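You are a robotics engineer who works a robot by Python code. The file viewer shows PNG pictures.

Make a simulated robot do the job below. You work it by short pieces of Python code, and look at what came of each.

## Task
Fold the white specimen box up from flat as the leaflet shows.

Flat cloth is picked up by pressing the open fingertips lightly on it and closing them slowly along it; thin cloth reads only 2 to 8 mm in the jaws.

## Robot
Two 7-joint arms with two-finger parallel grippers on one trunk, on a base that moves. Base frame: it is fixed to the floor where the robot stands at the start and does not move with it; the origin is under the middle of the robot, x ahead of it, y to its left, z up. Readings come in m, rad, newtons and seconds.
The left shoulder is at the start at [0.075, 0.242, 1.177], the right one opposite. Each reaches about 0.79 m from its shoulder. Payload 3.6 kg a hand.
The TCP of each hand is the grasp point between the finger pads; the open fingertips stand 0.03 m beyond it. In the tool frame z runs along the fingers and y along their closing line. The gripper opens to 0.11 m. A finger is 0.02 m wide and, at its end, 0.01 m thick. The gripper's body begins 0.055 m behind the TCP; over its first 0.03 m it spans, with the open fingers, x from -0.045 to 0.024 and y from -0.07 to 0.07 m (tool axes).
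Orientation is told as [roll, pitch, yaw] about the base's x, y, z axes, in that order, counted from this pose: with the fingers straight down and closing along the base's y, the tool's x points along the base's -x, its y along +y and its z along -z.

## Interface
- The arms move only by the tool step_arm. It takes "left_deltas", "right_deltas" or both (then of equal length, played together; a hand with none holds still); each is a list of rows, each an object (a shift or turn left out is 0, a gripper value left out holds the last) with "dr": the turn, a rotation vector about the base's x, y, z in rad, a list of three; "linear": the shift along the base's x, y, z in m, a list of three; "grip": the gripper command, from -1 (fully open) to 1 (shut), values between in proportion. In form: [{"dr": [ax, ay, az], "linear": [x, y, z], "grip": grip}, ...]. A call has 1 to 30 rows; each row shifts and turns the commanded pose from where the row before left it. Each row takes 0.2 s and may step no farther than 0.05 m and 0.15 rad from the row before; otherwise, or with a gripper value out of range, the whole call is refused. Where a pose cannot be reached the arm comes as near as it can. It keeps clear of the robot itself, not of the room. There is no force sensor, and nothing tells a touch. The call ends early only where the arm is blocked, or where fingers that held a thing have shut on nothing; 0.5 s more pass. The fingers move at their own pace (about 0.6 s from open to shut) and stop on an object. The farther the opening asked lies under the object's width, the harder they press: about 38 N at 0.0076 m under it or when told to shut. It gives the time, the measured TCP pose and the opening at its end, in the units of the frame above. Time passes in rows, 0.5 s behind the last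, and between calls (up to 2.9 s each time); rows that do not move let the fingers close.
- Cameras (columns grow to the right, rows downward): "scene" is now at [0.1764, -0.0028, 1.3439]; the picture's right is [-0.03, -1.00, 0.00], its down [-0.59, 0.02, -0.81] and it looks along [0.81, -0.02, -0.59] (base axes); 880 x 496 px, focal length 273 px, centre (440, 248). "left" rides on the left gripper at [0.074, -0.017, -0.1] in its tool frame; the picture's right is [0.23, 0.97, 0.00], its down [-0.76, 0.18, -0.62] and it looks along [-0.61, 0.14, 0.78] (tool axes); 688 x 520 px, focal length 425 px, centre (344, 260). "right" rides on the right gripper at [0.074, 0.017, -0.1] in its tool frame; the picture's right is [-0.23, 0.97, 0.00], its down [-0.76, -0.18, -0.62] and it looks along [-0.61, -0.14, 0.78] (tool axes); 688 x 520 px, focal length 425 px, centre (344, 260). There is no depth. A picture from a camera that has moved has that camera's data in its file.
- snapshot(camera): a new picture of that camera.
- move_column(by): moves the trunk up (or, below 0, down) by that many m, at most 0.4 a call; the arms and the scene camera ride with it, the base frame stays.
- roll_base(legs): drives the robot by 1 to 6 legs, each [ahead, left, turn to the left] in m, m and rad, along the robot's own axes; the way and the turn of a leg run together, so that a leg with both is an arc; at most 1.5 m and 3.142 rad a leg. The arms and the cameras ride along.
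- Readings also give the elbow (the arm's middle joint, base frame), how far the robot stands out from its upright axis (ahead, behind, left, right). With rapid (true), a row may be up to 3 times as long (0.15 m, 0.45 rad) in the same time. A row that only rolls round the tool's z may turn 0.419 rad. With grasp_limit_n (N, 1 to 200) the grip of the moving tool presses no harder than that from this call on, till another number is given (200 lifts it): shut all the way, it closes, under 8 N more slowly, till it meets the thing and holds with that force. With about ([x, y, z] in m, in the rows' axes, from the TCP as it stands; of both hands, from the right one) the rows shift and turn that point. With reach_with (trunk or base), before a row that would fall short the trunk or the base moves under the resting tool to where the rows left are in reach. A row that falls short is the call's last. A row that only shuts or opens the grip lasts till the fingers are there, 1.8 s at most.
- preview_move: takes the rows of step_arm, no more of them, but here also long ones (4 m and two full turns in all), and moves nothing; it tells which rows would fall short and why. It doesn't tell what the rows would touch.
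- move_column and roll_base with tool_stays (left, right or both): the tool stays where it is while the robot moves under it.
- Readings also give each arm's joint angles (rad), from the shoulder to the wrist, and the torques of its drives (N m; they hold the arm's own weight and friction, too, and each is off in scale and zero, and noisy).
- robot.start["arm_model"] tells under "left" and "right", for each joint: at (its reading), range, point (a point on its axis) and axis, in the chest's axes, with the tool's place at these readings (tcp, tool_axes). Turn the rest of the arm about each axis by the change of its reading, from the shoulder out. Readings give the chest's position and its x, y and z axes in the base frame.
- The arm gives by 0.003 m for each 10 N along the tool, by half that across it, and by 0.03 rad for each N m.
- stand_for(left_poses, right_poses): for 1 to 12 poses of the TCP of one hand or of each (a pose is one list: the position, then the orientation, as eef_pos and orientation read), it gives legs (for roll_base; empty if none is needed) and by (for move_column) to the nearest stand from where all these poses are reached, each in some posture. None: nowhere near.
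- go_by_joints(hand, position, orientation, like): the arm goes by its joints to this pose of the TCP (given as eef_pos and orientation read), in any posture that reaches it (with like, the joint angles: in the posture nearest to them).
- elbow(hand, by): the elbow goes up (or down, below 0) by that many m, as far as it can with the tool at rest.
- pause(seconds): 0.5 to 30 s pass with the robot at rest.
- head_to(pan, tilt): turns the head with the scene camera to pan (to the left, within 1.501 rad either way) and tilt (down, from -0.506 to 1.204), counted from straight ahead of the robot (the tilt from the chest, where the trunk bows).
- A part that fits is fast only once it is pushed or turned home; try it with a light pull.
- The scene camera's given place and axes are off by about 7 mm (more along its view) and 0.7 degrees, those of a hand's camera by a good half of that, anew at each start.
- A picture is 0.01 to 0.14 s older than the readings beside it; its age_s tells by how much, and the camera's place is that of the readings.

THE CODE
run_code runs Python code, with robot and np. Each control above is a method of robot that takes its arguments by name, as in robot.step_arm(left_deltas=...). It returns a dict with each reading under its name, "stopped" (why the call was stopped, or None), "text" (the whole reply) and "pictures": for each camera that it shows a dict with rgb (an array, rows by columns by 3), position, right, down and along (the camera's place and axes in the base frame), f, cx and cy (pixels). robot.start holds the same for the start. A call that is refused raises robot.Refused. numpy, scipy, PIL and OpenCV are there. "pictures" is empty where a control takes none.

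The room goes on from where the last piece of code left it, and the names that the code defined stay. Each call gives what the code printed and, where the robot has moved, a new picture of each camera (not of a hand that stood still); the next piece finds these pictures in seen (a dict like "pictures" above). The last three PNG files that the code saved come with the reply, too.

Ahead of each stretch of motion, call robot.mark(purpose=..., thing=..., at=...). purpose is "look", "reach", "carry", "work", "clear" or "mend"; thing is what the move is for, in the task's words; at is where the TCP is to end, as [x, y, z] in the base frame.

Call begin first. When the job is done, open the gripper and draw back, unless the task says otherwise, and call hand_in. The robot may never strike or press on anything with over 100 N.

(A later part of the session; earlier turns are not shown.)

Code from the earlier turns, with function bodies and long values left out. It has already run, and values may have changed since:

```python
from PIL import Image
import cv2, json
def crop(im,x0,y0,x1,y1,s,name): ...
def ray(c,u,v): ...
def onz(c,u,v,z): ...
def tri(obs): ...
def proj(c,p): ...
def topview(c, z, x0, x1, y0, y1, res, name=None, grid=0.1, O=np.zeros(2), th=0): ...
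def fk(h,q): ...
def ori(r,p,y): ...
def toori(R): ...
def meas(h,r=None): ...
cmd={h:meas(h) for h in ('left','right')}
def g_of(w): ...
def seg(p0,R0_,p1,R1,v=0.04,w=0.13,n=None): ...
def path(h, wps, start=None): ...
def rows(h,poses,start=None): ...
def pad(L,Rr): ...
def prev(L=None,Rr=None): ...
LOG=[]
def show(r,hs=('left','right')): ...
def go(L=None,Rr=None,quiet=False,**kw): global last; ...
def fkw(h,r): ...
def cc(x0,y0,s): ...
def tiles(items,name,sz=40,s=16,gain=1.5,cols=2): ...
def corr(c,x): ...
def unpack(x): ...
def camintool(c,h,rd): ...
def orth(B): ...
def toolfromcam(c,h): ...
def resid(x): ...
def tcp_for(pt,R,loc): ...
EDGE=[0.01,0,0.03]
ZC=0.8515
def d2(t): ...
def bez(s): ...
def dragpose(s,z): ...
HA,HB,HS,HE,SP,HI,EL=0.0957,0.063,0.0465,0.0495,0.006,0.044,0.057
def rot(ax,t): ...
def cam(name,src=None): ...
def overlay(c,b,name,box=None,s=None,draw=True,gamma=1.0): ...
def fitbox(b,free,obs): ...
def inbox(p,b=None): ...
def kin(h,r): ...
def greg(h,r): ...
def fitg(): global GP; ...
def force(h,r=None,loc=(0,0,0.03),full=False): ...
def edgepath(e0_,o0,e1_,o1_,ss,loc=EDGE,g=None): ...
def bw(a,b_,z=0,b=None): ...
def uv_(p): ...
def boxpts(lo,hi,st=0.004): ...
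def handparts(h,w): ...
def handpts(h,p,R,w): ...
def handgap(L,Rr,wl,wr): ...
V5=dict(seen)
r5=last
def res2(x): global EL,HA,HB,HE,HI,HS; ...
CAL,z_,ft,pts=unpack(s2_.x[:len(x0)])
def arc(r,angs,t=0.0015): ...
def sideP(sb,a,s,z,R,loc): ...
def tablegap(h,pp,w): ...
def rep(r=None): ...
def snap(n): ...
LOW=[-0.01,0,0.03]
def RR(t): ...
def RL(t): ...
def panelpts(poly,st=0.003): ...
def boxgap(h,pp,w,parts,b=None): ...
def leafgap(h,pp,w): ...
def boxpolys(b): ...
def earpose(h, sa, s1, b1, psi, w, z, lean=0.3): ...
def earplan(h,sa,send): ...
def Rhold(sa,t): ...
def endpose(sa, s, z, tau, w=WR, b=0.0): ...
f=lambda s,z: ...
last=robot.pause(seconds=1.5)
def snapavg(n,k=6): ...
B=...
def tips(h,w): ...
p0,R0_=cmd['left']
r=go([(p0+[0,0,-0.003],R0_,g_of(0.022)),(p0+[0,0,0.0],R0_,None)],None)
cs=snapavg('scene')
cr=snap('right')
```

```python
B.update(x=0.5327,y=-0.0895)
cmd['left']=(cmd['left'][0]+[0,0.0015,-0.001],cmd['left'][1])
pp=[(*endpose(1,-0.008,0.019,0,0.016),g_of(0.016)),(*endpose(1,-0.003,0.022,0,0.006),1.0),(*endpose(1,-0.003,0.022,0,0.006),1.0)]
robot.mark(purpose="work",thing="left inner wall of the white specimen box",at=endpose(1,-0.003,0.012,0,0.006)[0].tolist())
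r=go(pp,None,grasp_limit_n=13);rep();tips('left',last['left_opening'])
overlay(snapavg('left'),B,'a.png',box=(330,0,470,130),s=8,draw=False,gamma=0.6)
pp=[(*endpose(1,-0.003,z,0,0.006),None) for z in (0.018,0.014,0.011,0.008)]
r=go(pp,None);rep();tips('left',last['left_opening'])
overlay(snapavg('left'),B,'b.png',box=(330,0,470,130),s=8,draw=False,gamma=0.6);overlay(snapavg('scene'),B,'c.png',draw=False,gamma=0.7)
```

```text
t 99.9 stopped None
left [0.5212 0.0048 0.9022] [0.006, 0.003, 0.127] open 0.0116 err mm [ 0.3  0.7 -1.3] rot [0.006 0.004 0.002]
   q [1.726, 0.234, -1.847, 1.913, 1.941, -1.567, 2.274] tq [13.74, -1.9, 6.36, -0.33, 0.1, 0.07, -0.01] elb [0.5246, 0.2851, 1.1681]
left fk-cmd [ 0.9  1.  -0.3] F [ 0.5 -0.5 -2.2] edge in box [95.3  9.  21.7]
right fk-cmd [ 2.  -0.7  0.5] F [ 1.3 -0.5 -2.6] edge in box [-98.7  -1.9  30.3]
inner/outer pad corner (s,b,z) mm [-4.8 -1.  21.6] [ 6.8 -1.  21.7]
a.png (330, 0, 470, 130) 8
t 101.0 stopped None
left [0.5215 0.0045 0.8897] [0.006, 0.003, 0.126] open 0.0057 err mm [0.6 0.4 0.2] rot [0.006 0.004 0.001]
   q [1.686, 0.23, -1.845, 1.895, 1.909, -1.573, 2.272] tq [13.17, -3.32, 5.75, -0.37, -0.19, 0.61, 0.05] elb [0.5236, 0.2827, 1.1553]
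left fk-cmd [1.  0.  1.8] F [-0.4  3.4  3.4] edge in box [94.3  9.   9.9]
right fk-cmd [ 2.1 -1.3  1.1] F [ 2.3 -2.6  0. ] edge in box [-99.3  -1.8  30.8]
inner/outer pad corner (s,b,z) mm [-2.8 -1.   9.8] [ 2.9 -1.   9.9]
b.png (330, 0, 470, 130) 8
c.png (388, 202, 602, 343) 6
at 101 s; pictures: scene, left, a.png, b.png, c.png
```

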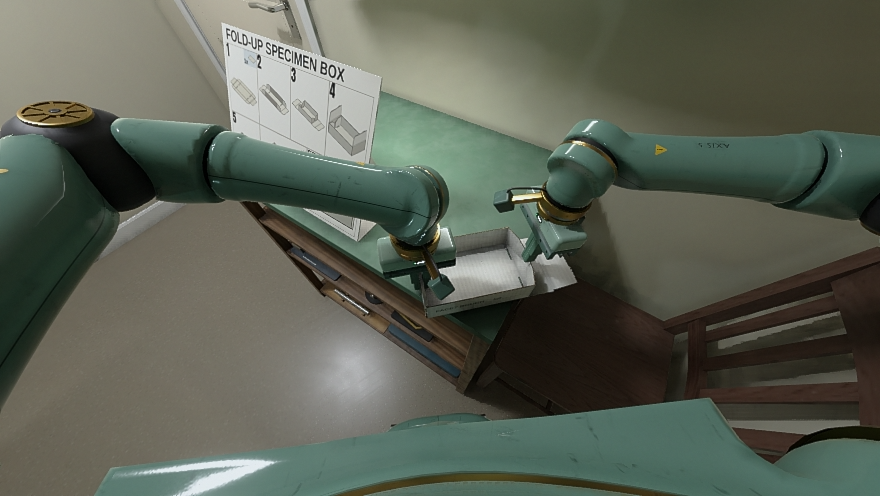

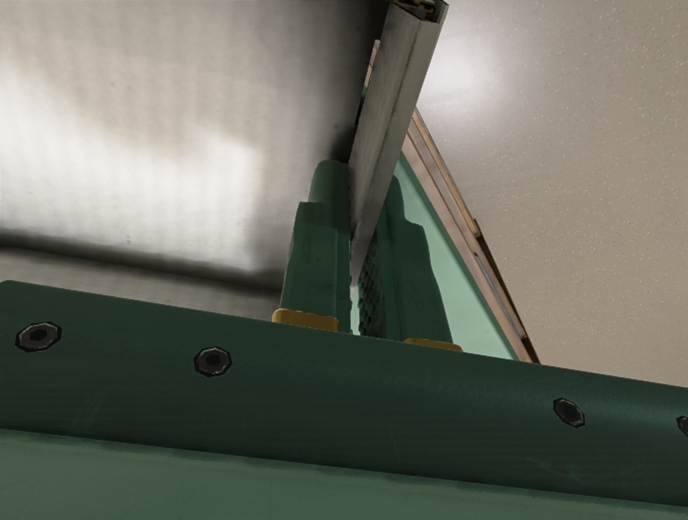

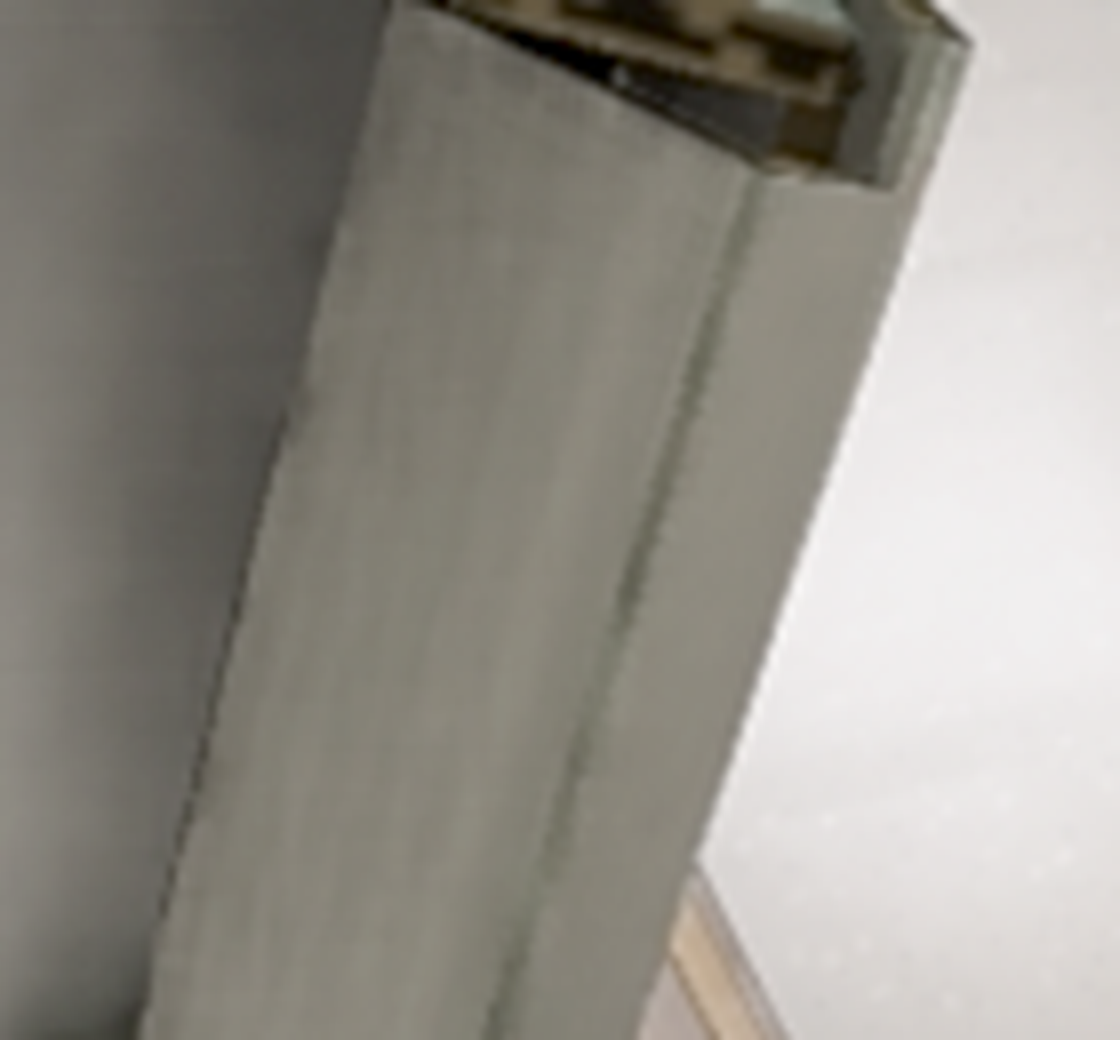

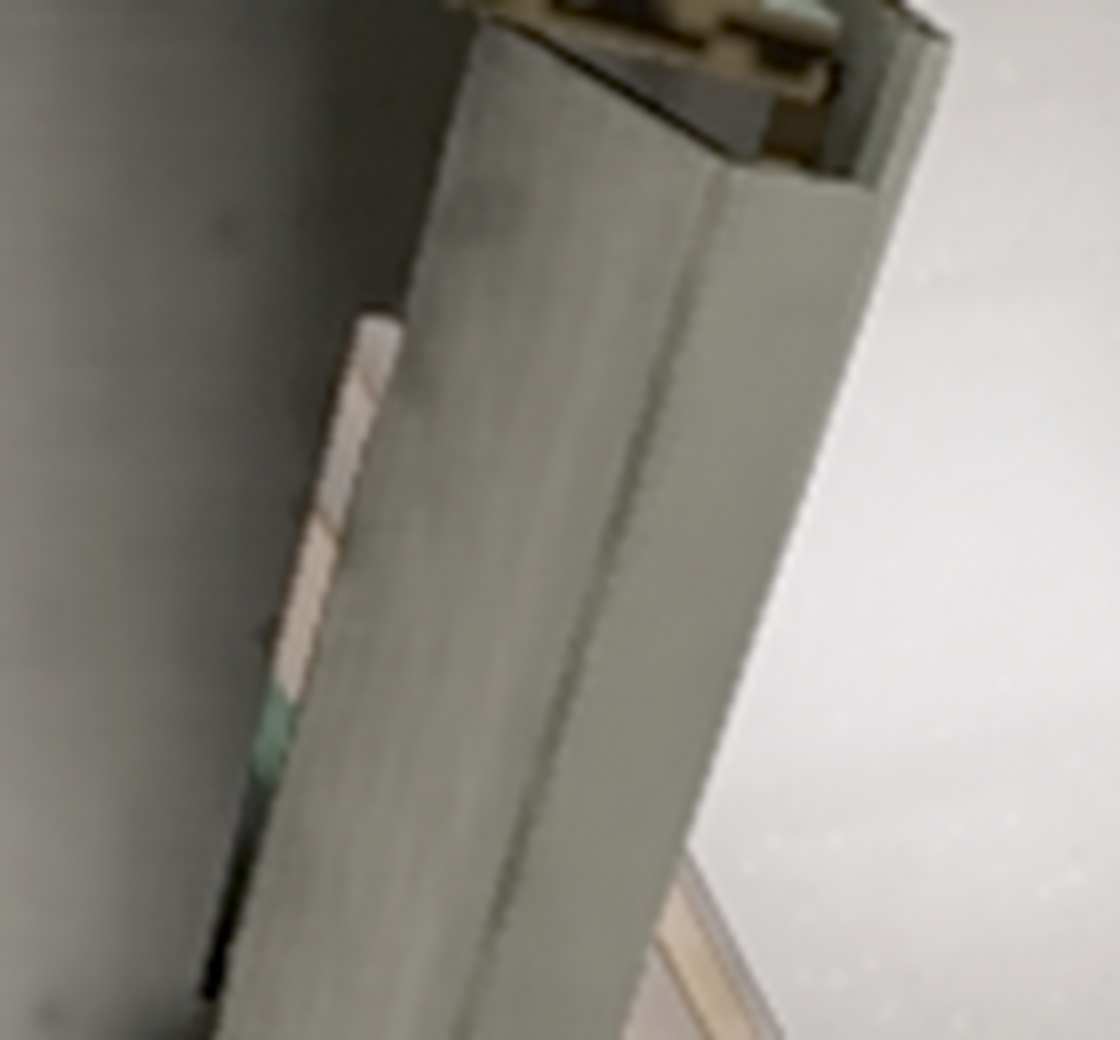

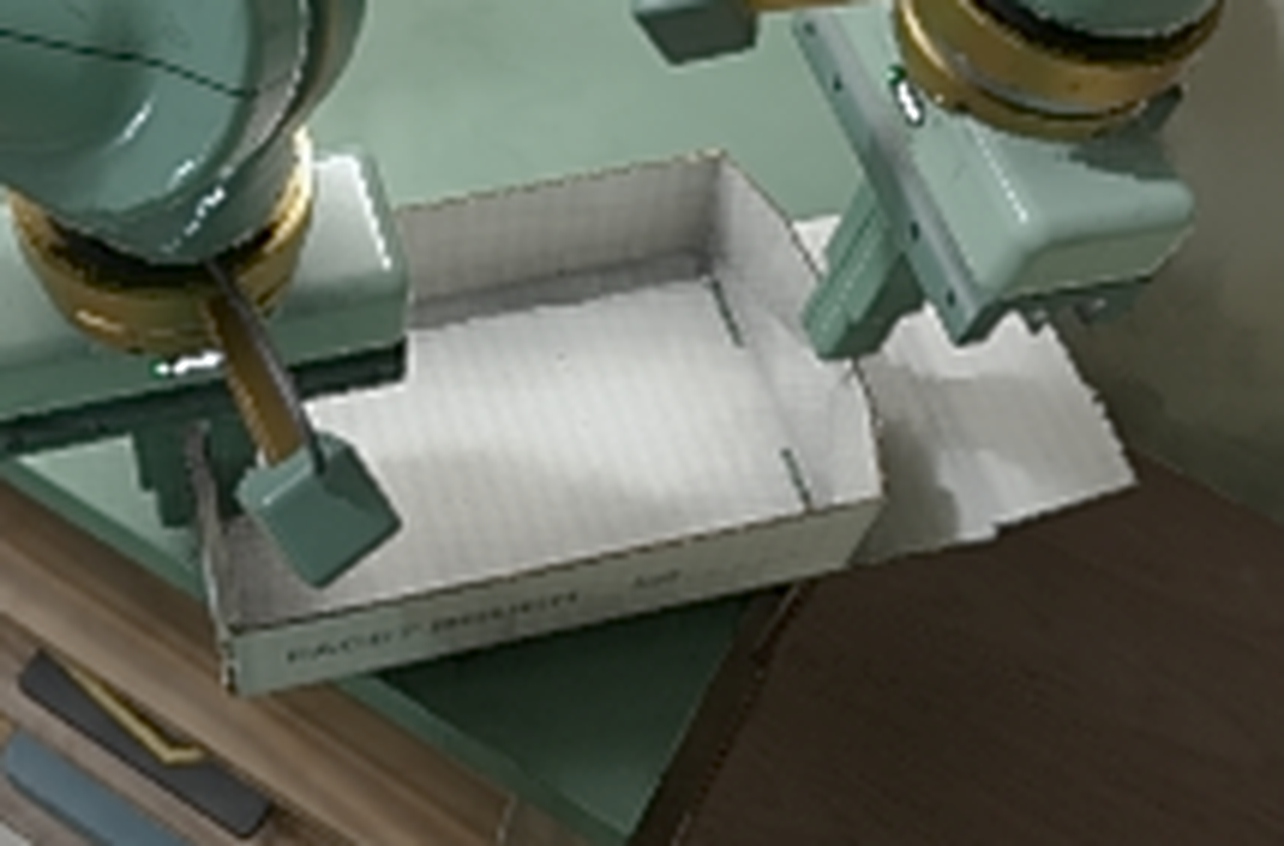

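```python
pp=[(*endpose(1,-0.003,z,0,0.006),None) for z in (0.005,0.0025,0.0005)]
r=go(pp,None);rep();tips('left',last['left_opening'])
overlay(snapavg('left'),B,'b.png',box=(330,0,470,130),s=8,draw=False,gamma=0.6)
```

```text
t 102.0 stopped None
left [0.5219 0.0039 0.8867] [0.006, 0.001, 0.126] open 0.006 err mm [ 1.  -0.2  4.7] rot [0.006 0.002 0.001]
   q [1.679, 0.229, -1.848, 1.89, 1.899, -1.569, 2.269] tq [9.93, -3.4, 3.62, -1.06, -0.45, 0.85, 0.09] elb [0.5235, 0.2826, 1.1529]
left fk-cmd [ 0.7 -0.1  5.6] F [-1.5  5.5 13.4] edge in box [94.2  9.3  6.1]
right fk-cmd [ 1.5 -1.3  0.6] F [ 2.9 -2.6 -1.4] edge in box [-99.3  -1.3  30.3]
inner/outer pad corner (s,b,z) mm [-3.1 -0.7  6.1] [ 2.9 -0.7  6.1]
b.png (330, 0, 470, 130) 8
at 102 s; pictures: scene, left, b.png
```

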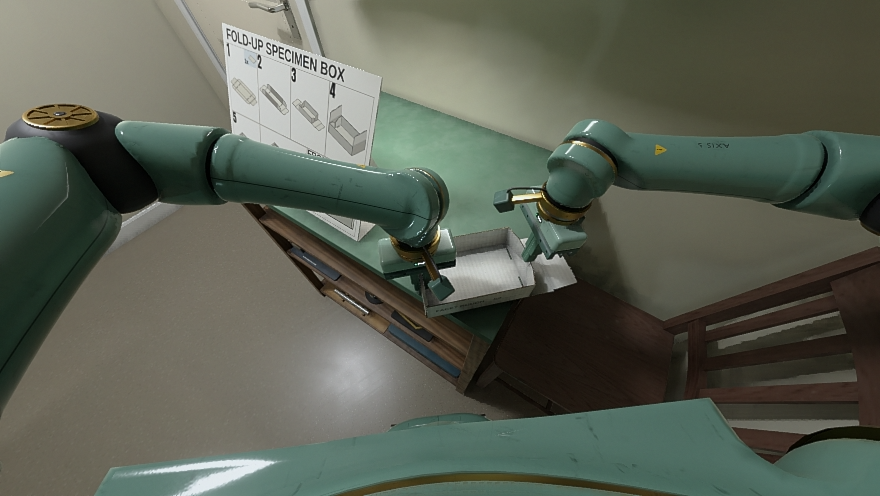

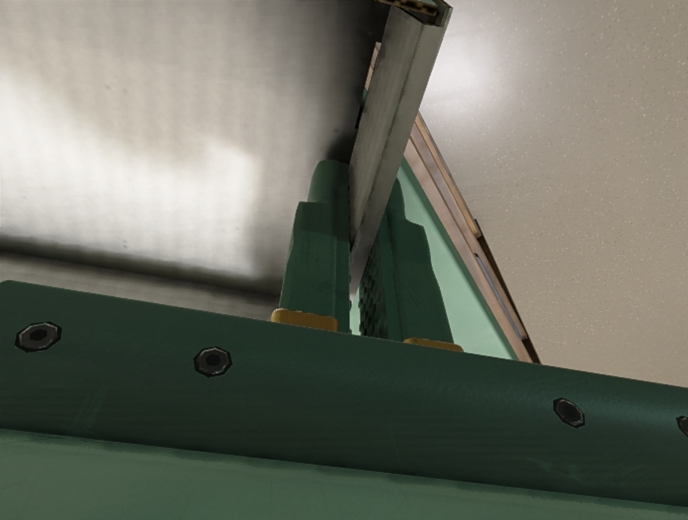

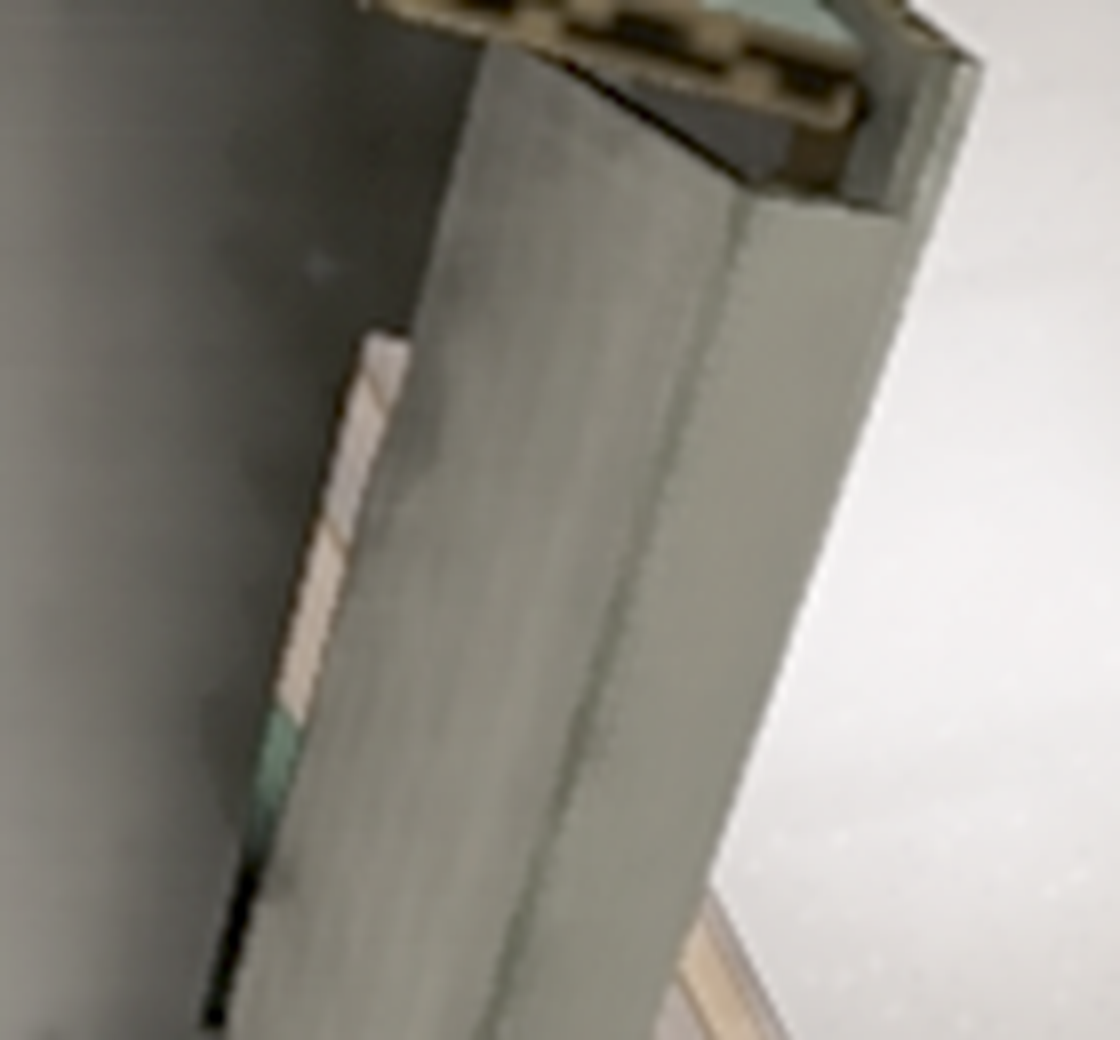

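```python
r=go([(*endpose(1,-0.003,0.003,0,0.006),g_of(0.015))],None);rep();tips('left',last['left_opening'])
overlay(snapavg('left'),B,'b.png',box=(290,0,490,260),s=4,draw=False,gamma=0.6);overlay(snapavg('scene'),B,'c.png',draw=False,gamma=0.7)
```

```text
t 102.6 stopped None
left [0.5207 0.0026 0.8838] [0.006, 0.0, 0.126] open 0.0155 err mm [-0.2 -1.5 -0.7] rot [0.006 0.001 0.001]
   q [1.674, 0.225, -1.854, 1.89, 1.89, -1.566, 2.272] tq [13.22, -2.5, 6.35, 0.2, 0.01, 0.37, 0.0] elb [0.5252, 0.2799, 1.1538]
left fk-cmd [-0.7 -1.  -0.1] F [ 0.3  1.5 -0.3] edge in box [93.6 10.8  2.9]
right fk-cmd [ 1.  -1.2  0.9] F [ 1.4 -1.7 -0.4] edge in box [-99.   -0.8  30.7]
inner/outer pad corner (s,b,z) mm [-8.4  0.8  2.8] [7.1 0.8 2.9]
b.png (290, 0, 490, 260) 4
c.png (388, 202, 602, 343) 6
at 103 s; pictures: scene, left, b.png, c.png
```

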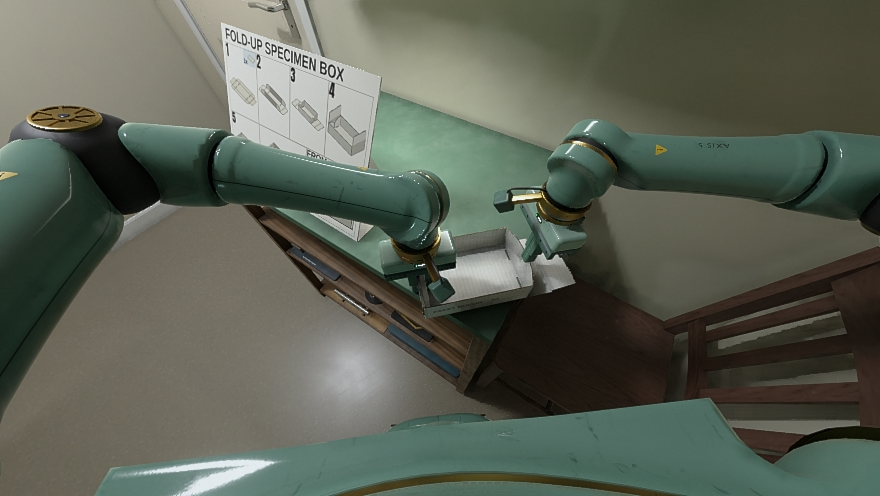

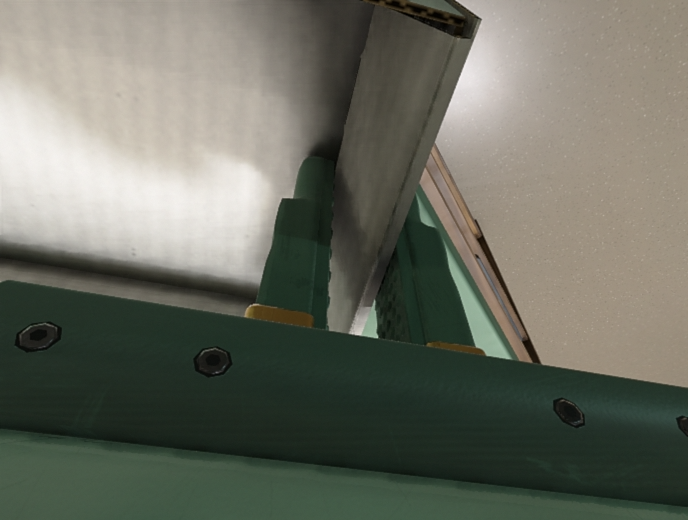

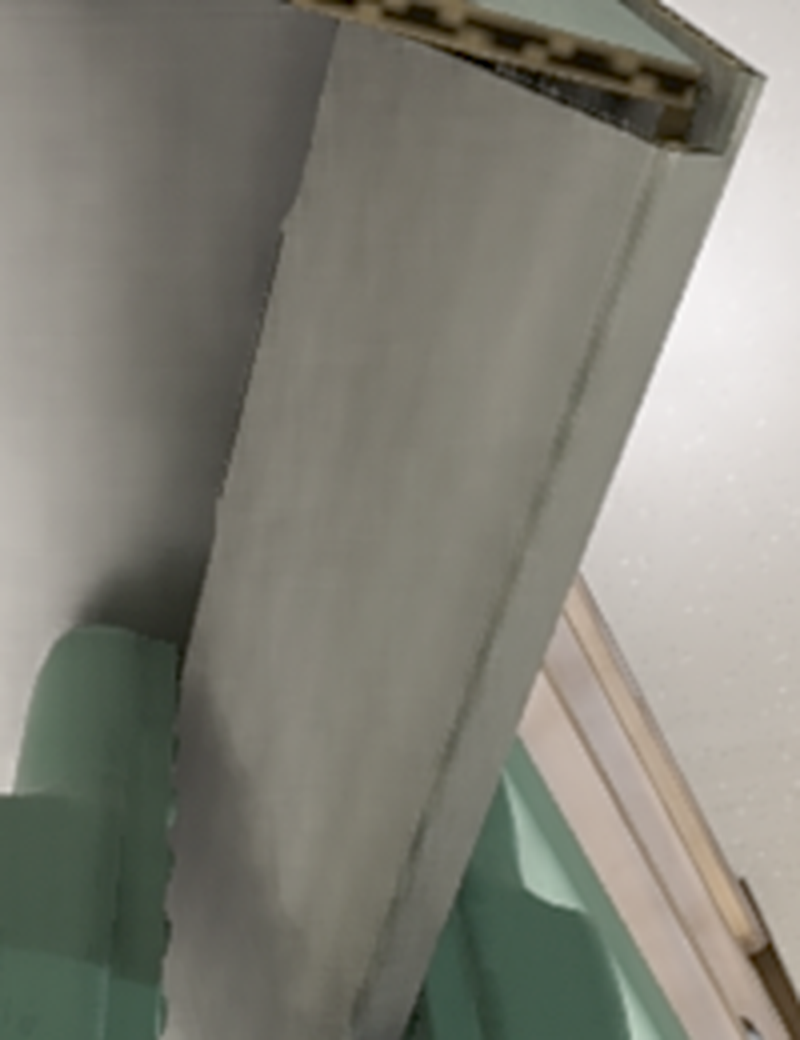

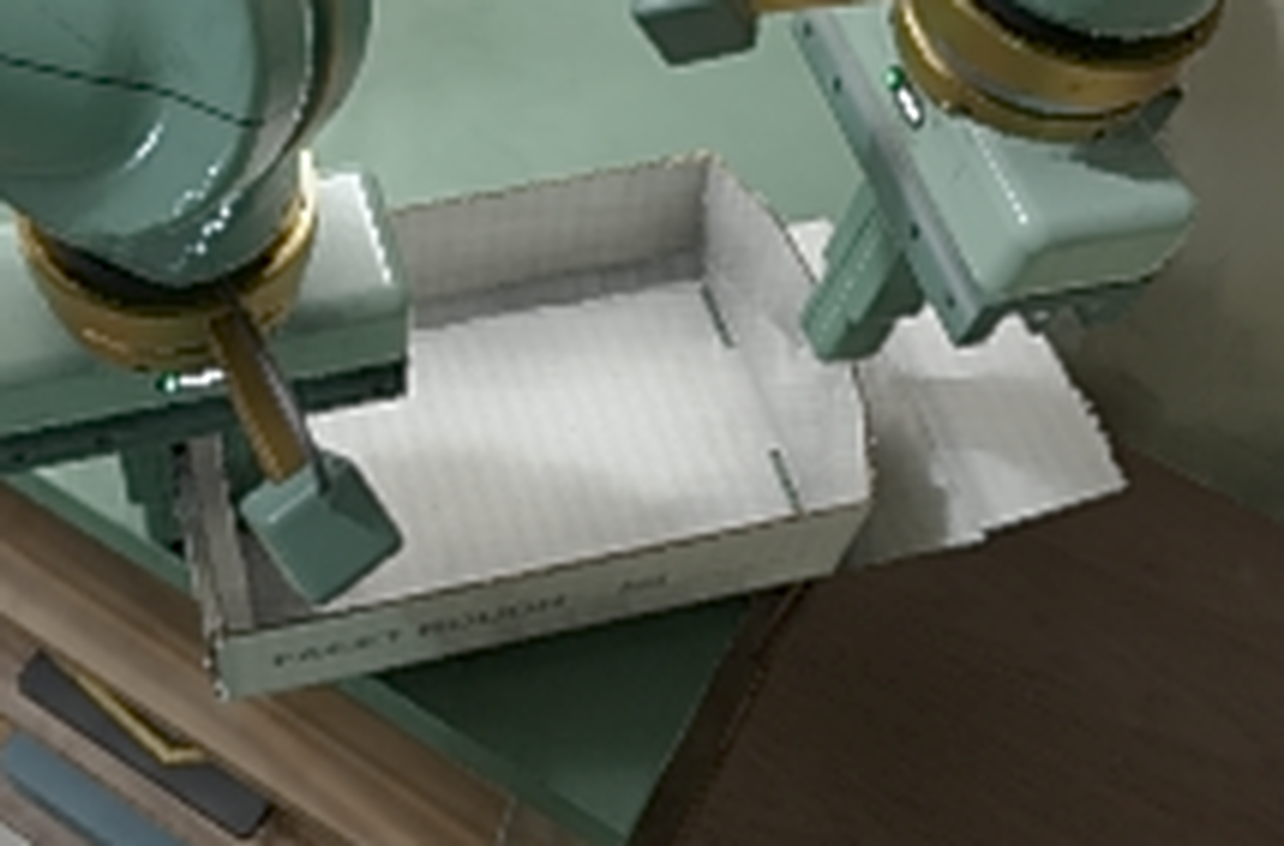

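```python
cl=snap('left');pT,RT=toolfromcam(robot.snapshot(camera='left')['pictures']['left'],'left')
for uv in [(10,281),(330,329),(660,380)]:
    o,d=ray(cl,*uv);o=RT.T@(o-pT);d=RT.T@d;print((o+d*(-0.055-o[2])/d[2]).round(4))
PALM=[0.024,0,-0.055]
def palmpose(sa,b,z,t,s=0.0,loc=PALM,roll=0.0):
    R=ori(-sa*roll,0,B['th']-np.pi/2)@rot([0,1,0],-t)
    return tcp_for(bw(sa*(HA+s),b,z),R,loc),R
p,R=palmpose(1,0.03,0.056,0.94);print(toori(R),inbox(p+R@EDGE))
prev(path('left',[(p,R),(*palmpose(1,0.03,0.04,0.94),)]),None)
p,R=palmpose(1,-0.04,0.056,-0.72,loc=[-0.045,0,-0.055]);print(toori(R),inbox(p+R@LOW))
prev(path('left',[(p,R)]),None)
# picture of the hand's body with the model drawn in
def drawhand(c,h,rd,name,box,s):
    x0,y0,x1,y1=box;im=np.array(Image.fromarray(c['rgb'][y0:y1,x0:x1]).resize(((x1-x0)*s,(y1-y0)*s),Image.LANCZOS));p,R=meas(h,rd)
    for col,poly in [((255,0,0),[[.024,.06,-.055],[.024,-.06,-.055],[-.024,-.06,-.055],[-.024,.06,-.055]]),((255,255,0),[[-.045,.018,-.055],[-.045,-.018,-.055],[-.045,-.018,-.09],[-.045,.018,-.09]])]:
        uv=(proj(c,np.array(poly)@R.T+p)-[x0,y0])*s;cv2.polylines(im,[np.round(uv).astype(np.int32)],True,col,1,cv2.LINE_AA)
    Image.fromarray(im).save(name)
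drawhand(corr(V5['scene'],CAL['s']),'left',r5,'a.png',(395,225,495,330),10);drawhand(snap('scene'),'left',last,'b.png',(370,215,470,320),10)
```

```text
[ 0.0224 -0.0552 -0.055 ]
[ 0.0229 -0.0105 -0.055 ]
[ 0.0233  0.0465 -0.055 ]
[ 0.     -0.94    0.1251] [ 0.0943 -0.0469  0.0172]
every row is in reach
[-0.      0.72    0.1251] [0.0943 0.0424 0.0152]
every row is in reach
at 103 s; pictures: scene, a.png, b.png
```

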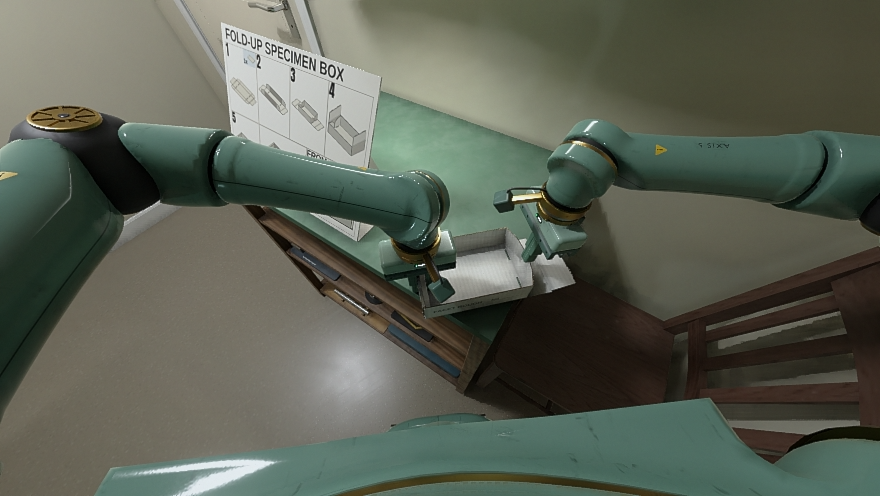

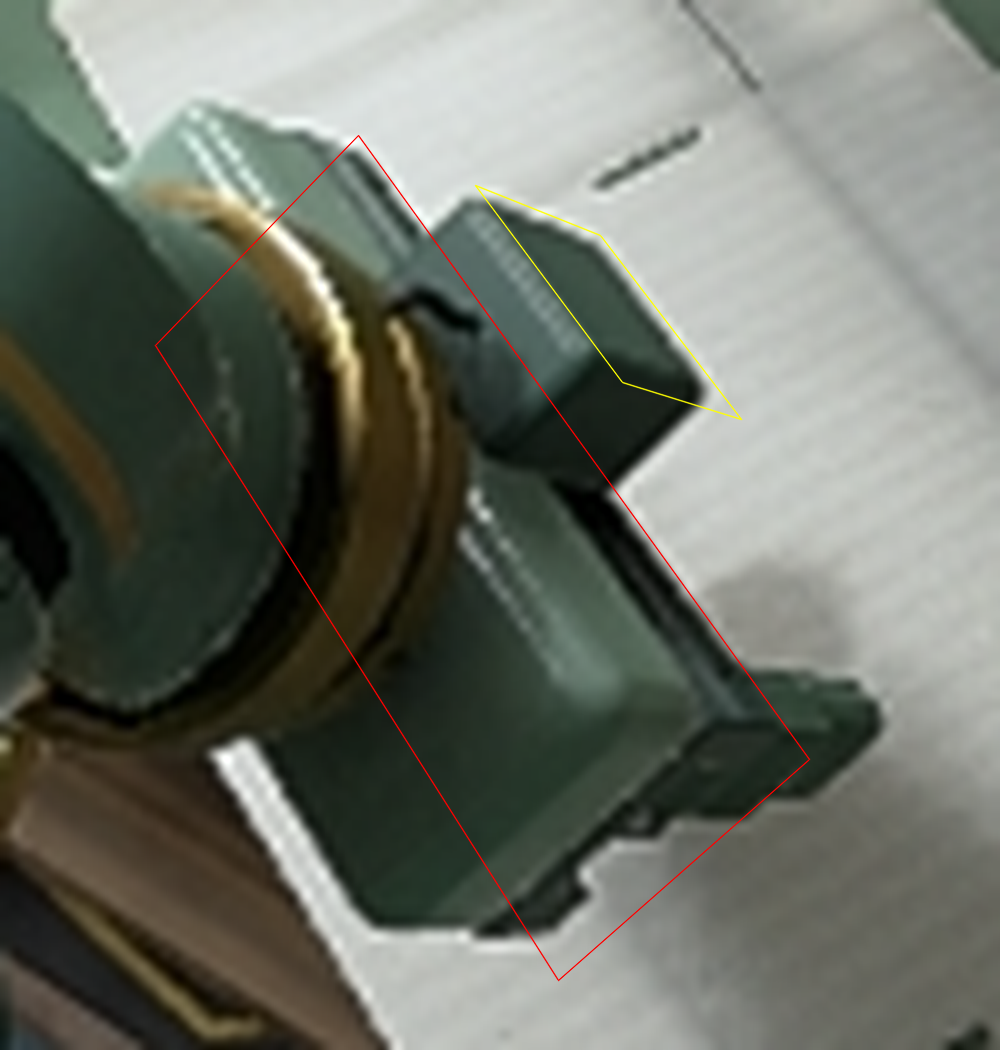

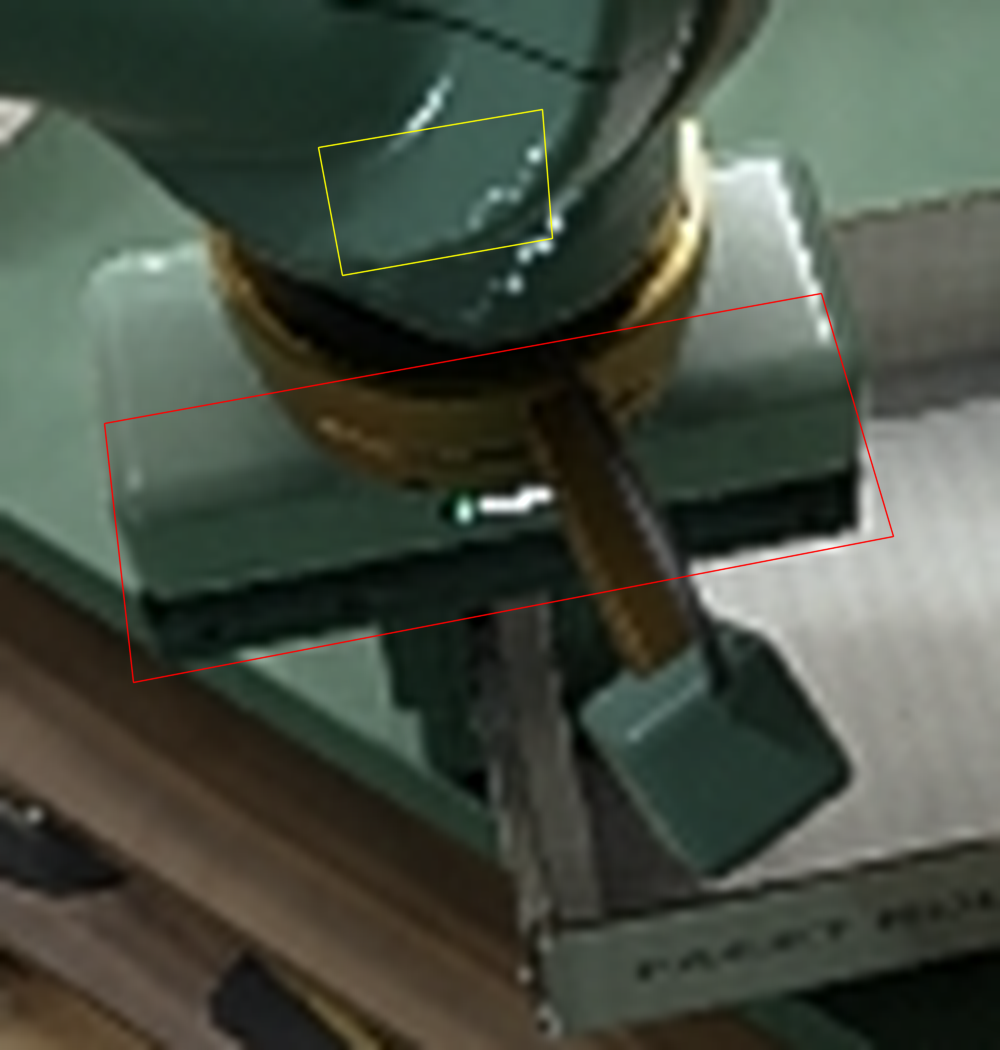

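```python
import inspect
cs=snap('scene');cl=snap('left');cr=snap('right')
overlay(cs,B,'s.png',box=(380,130,660,400),draw=False)
overlay(cl,B,'l.png',box=(0,0,688,520),s=2,draw=False)
overlay(cr,B,'r.png',box=(0,0,688,520),s=2,draw=False)
rep()
```

```text
s.png (380, 130, 660, 400) 4
l.png (0, 0, 688, 520) 2
r.png (0, 0, 688, 520) 2
left fk-cmd [-0.7 -1.  -0.1] F [ 0.3  1.5 -0.3] edge in box [93.6 10.8  2.9]
right fk-cmd [ 1.  -1.2  0.9] F [ 1.4 -1.7 -0.4] edge in box [-99.   -0.8  30.7]
at 103 s; pictures: s.png, l.png, r.png
```

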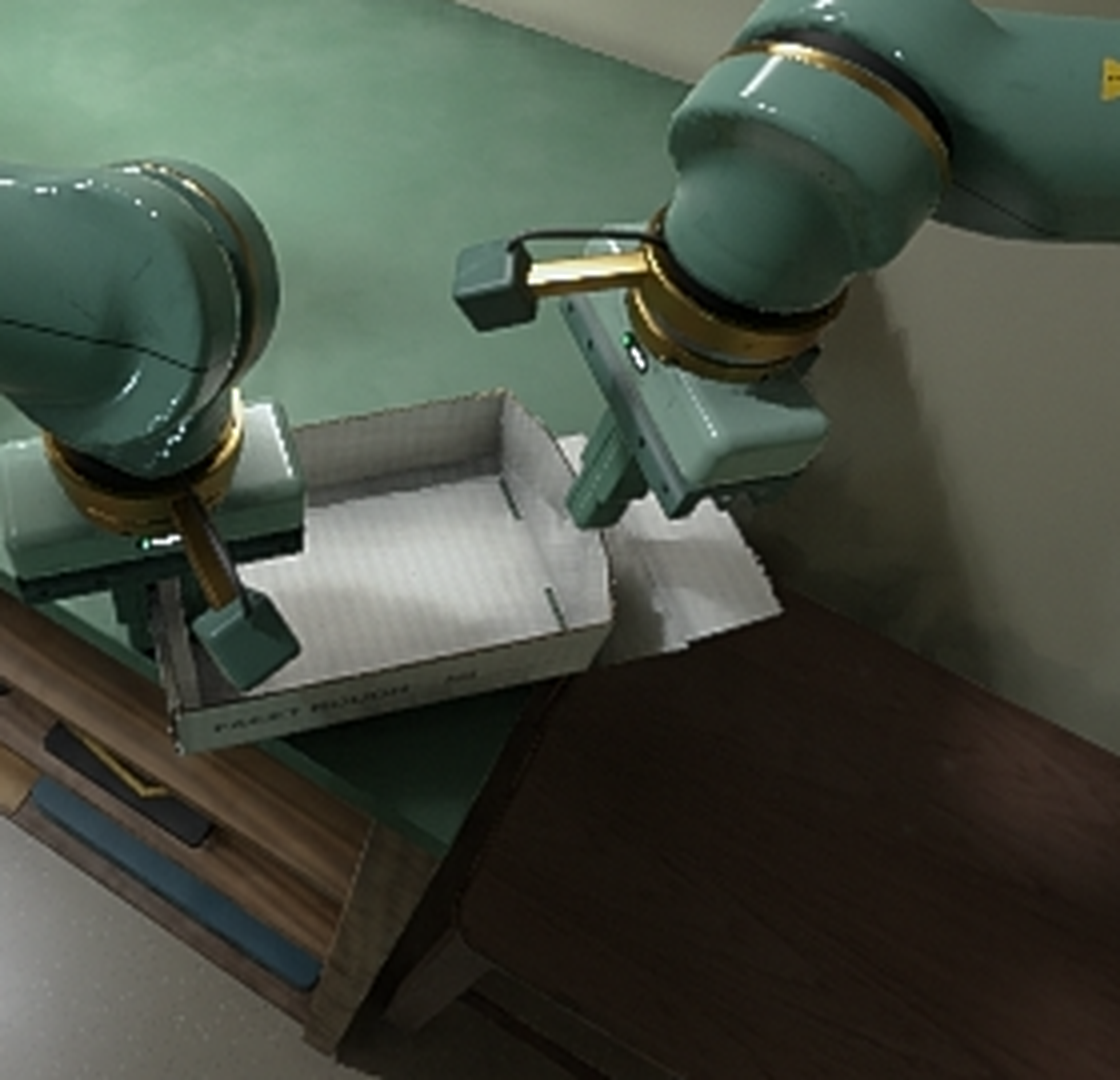

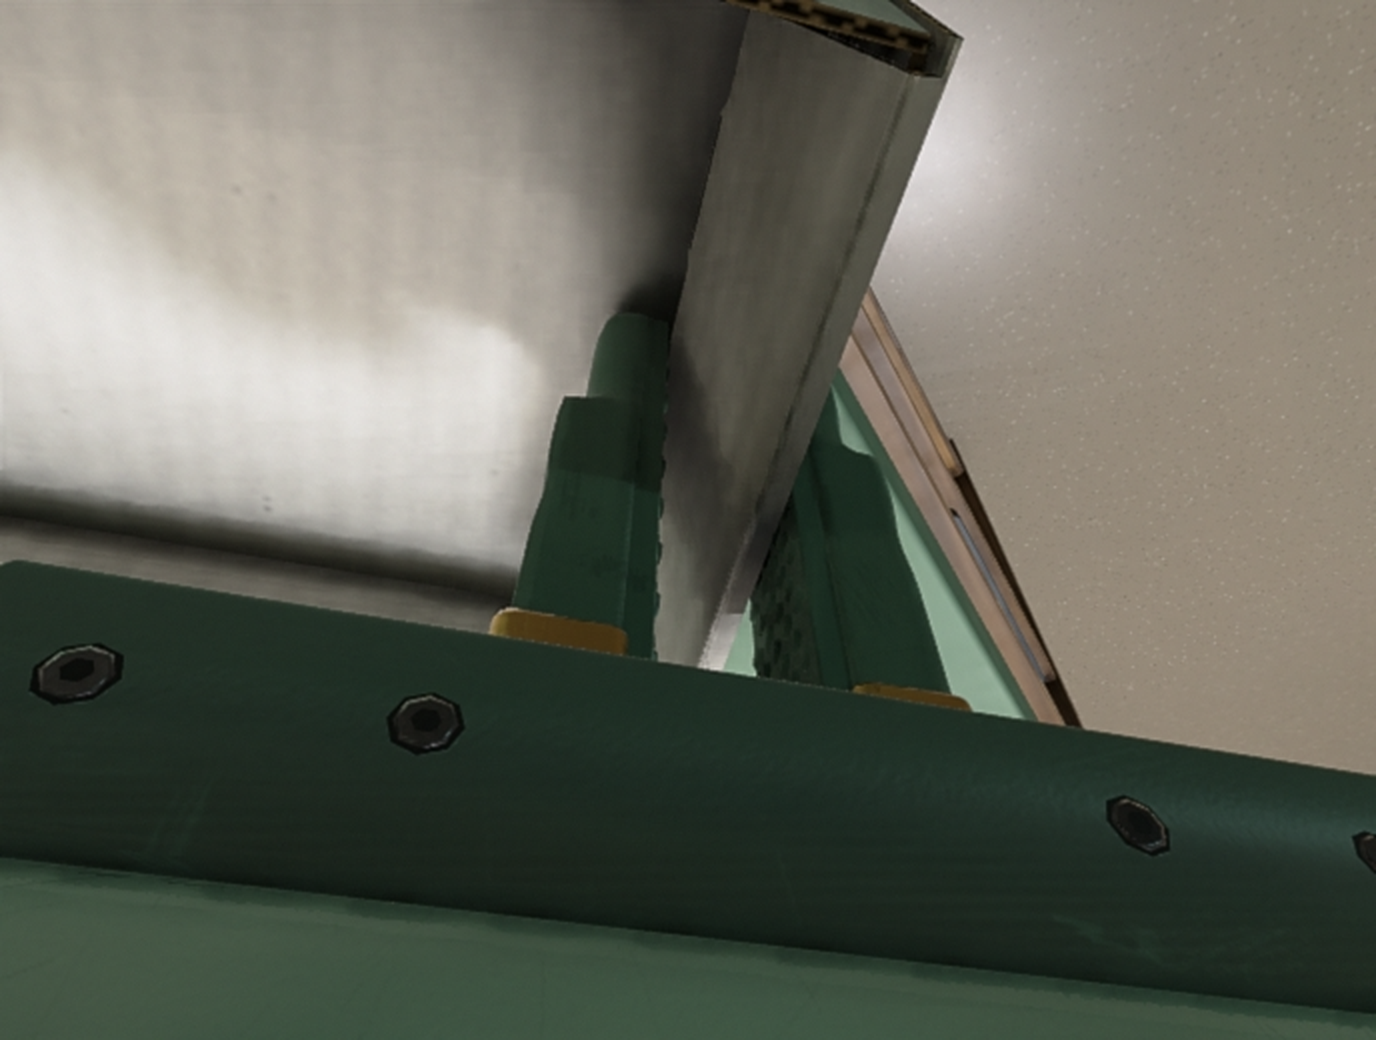

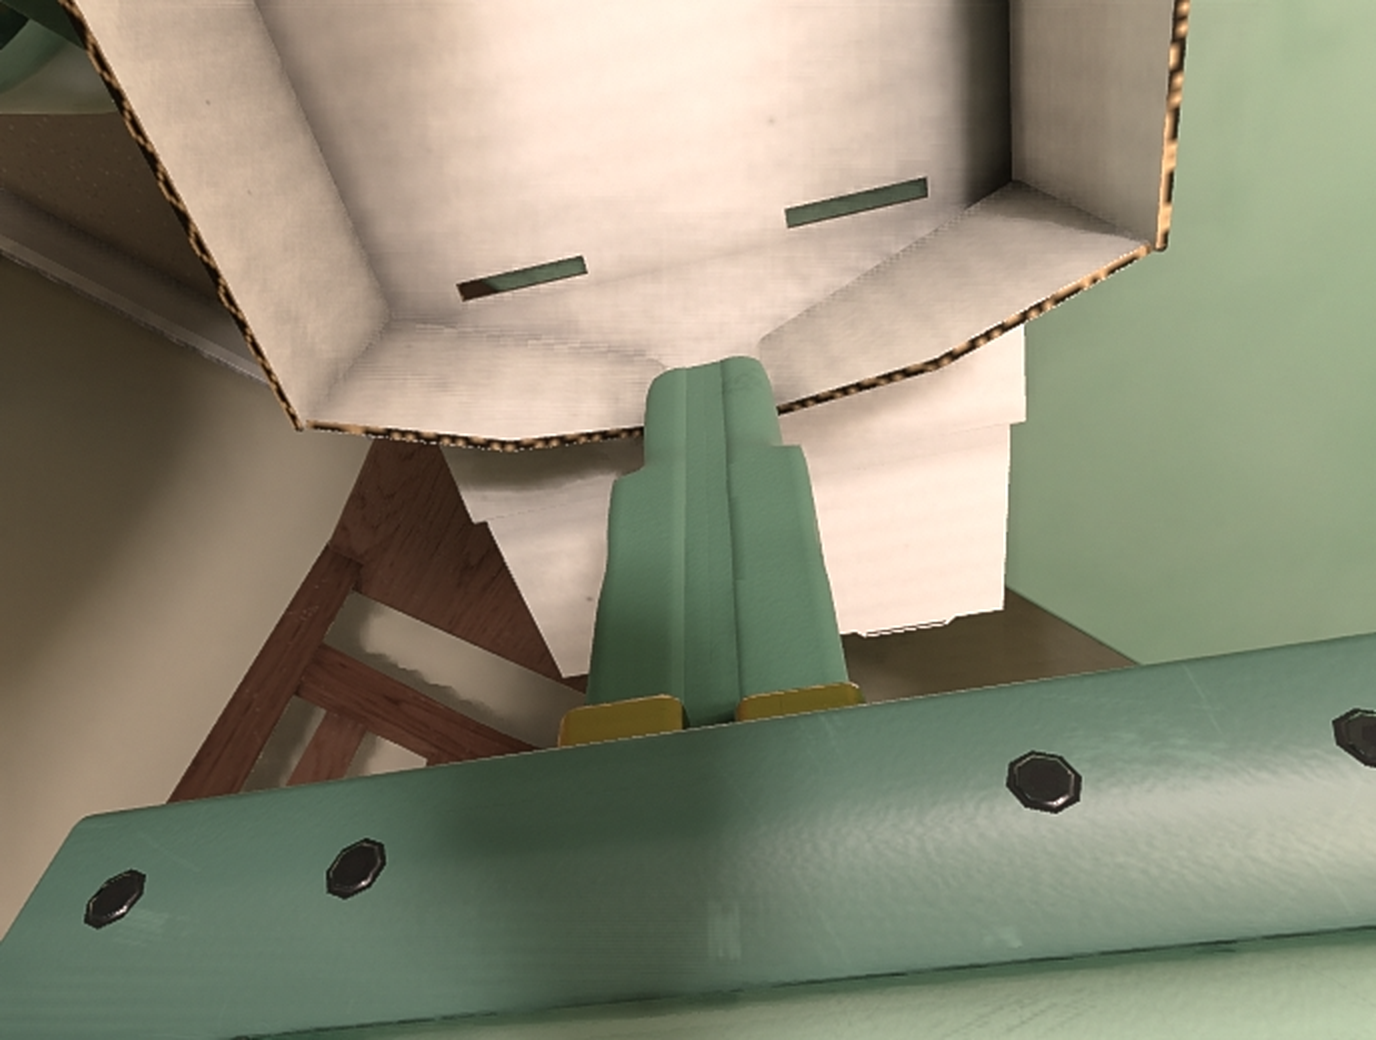

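```python
print([ (i,[l for l in r['text'].split('\n') if 'lick' in l]) for i,r in enumerate(LOG) if 'lick' in r['text']])
print(last['text'])
def onplane(c,uv,z):
    d=c['along']+c['right']*(uv[0]-c['cx'])/c['f']+c['down']*(uv[1]-c['cy'])/c['f']
    t=(z-c['position'][2])/d[2];return c['position']+t*d
for uv in [(457,283),(584,256),(587,273),(462,301),(785,209),(926,177),(928,196),(787,227)]:
    print(uv,np.round(inbox(onplane(cr,np.array(uv)/2,ZC))*1000,1))
overlay(cl,B,'l.png',box=(200,0,560,360),s=3)
overlay(cr,B,'r.png',box=(0,0,688,400),s=2)
overlay(cs,B,'s.png',box=(400,200,600,340),s=7)
```

```text
[]
t: 102.6
left_eef_pos: [0.5207, 0.0026, 0.8838]
left_orientation: [0.006, 0.0, 0.126]
left_opening: 0.0155
left_joint angles: [1.674, 0.225, -1.854, 1.89, 1.89, -1.566, 2.272]
left_joint torques: [13.22, -2.5, 6.35, 0.2, 0.01, 0.37, 0.0]
left_elbow: [0.5252, 0.2799, 1.1538]
right_eef_pos: [0.5469, -0.1991, 0.9107]
right_orientation: [0.002, 0.079, -1.446]
right_opening: 0.0001
right_joint angles: [1.564, 0.913, -1.648, 2.131, -2.229, 1.651, -0.958]
right_joint torques: [11.06, 0.54, 5.96, 0.57, 0.01, -0.2, -0.01]
right_elbow: [0.4285, -0.4774, 1.1373]
left joints allow a turn about the tool's z of: [5.76, -1.396]
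trunk travel left (down, up): [-0.294, 0.469]
robot x, y, heading: [0.1392, -0.0046, 0.011]
stands out: [0.466, 0.288, 0.345, 0.535]
chest position: [0.1963, -0.0051, 1.18]
chest axes: [[0.988, 0.0045, -0.1543], [-0.0045, 1.0, -0.0001], [0.1543, 0.0008, 0.988]]
head pan, tilt: [-0.098, 0.977]
(457, 283) [-84.   45.6   0. ]
(584, 256) [-84.3  20.    0. ]
(587, 273) [-87.6  20.4   0. ]
(462, 301) [-87.6  46.    0. ]
(785, 209) [-84.  -18.6   0. ]
(926, 177) [-84.  -44.1   0. ]
(928, 196) [-87.4 -44.3   0. ]
(787, 227) [-87.3 -18.5   0. ]
l.png (200, 0, 560, 360) 3
r.png (0, 0, 688, 400) 2
s.png (400, 200, 600, 340) 7
at 103 s; pictures: l.png, r.png, s.png
```

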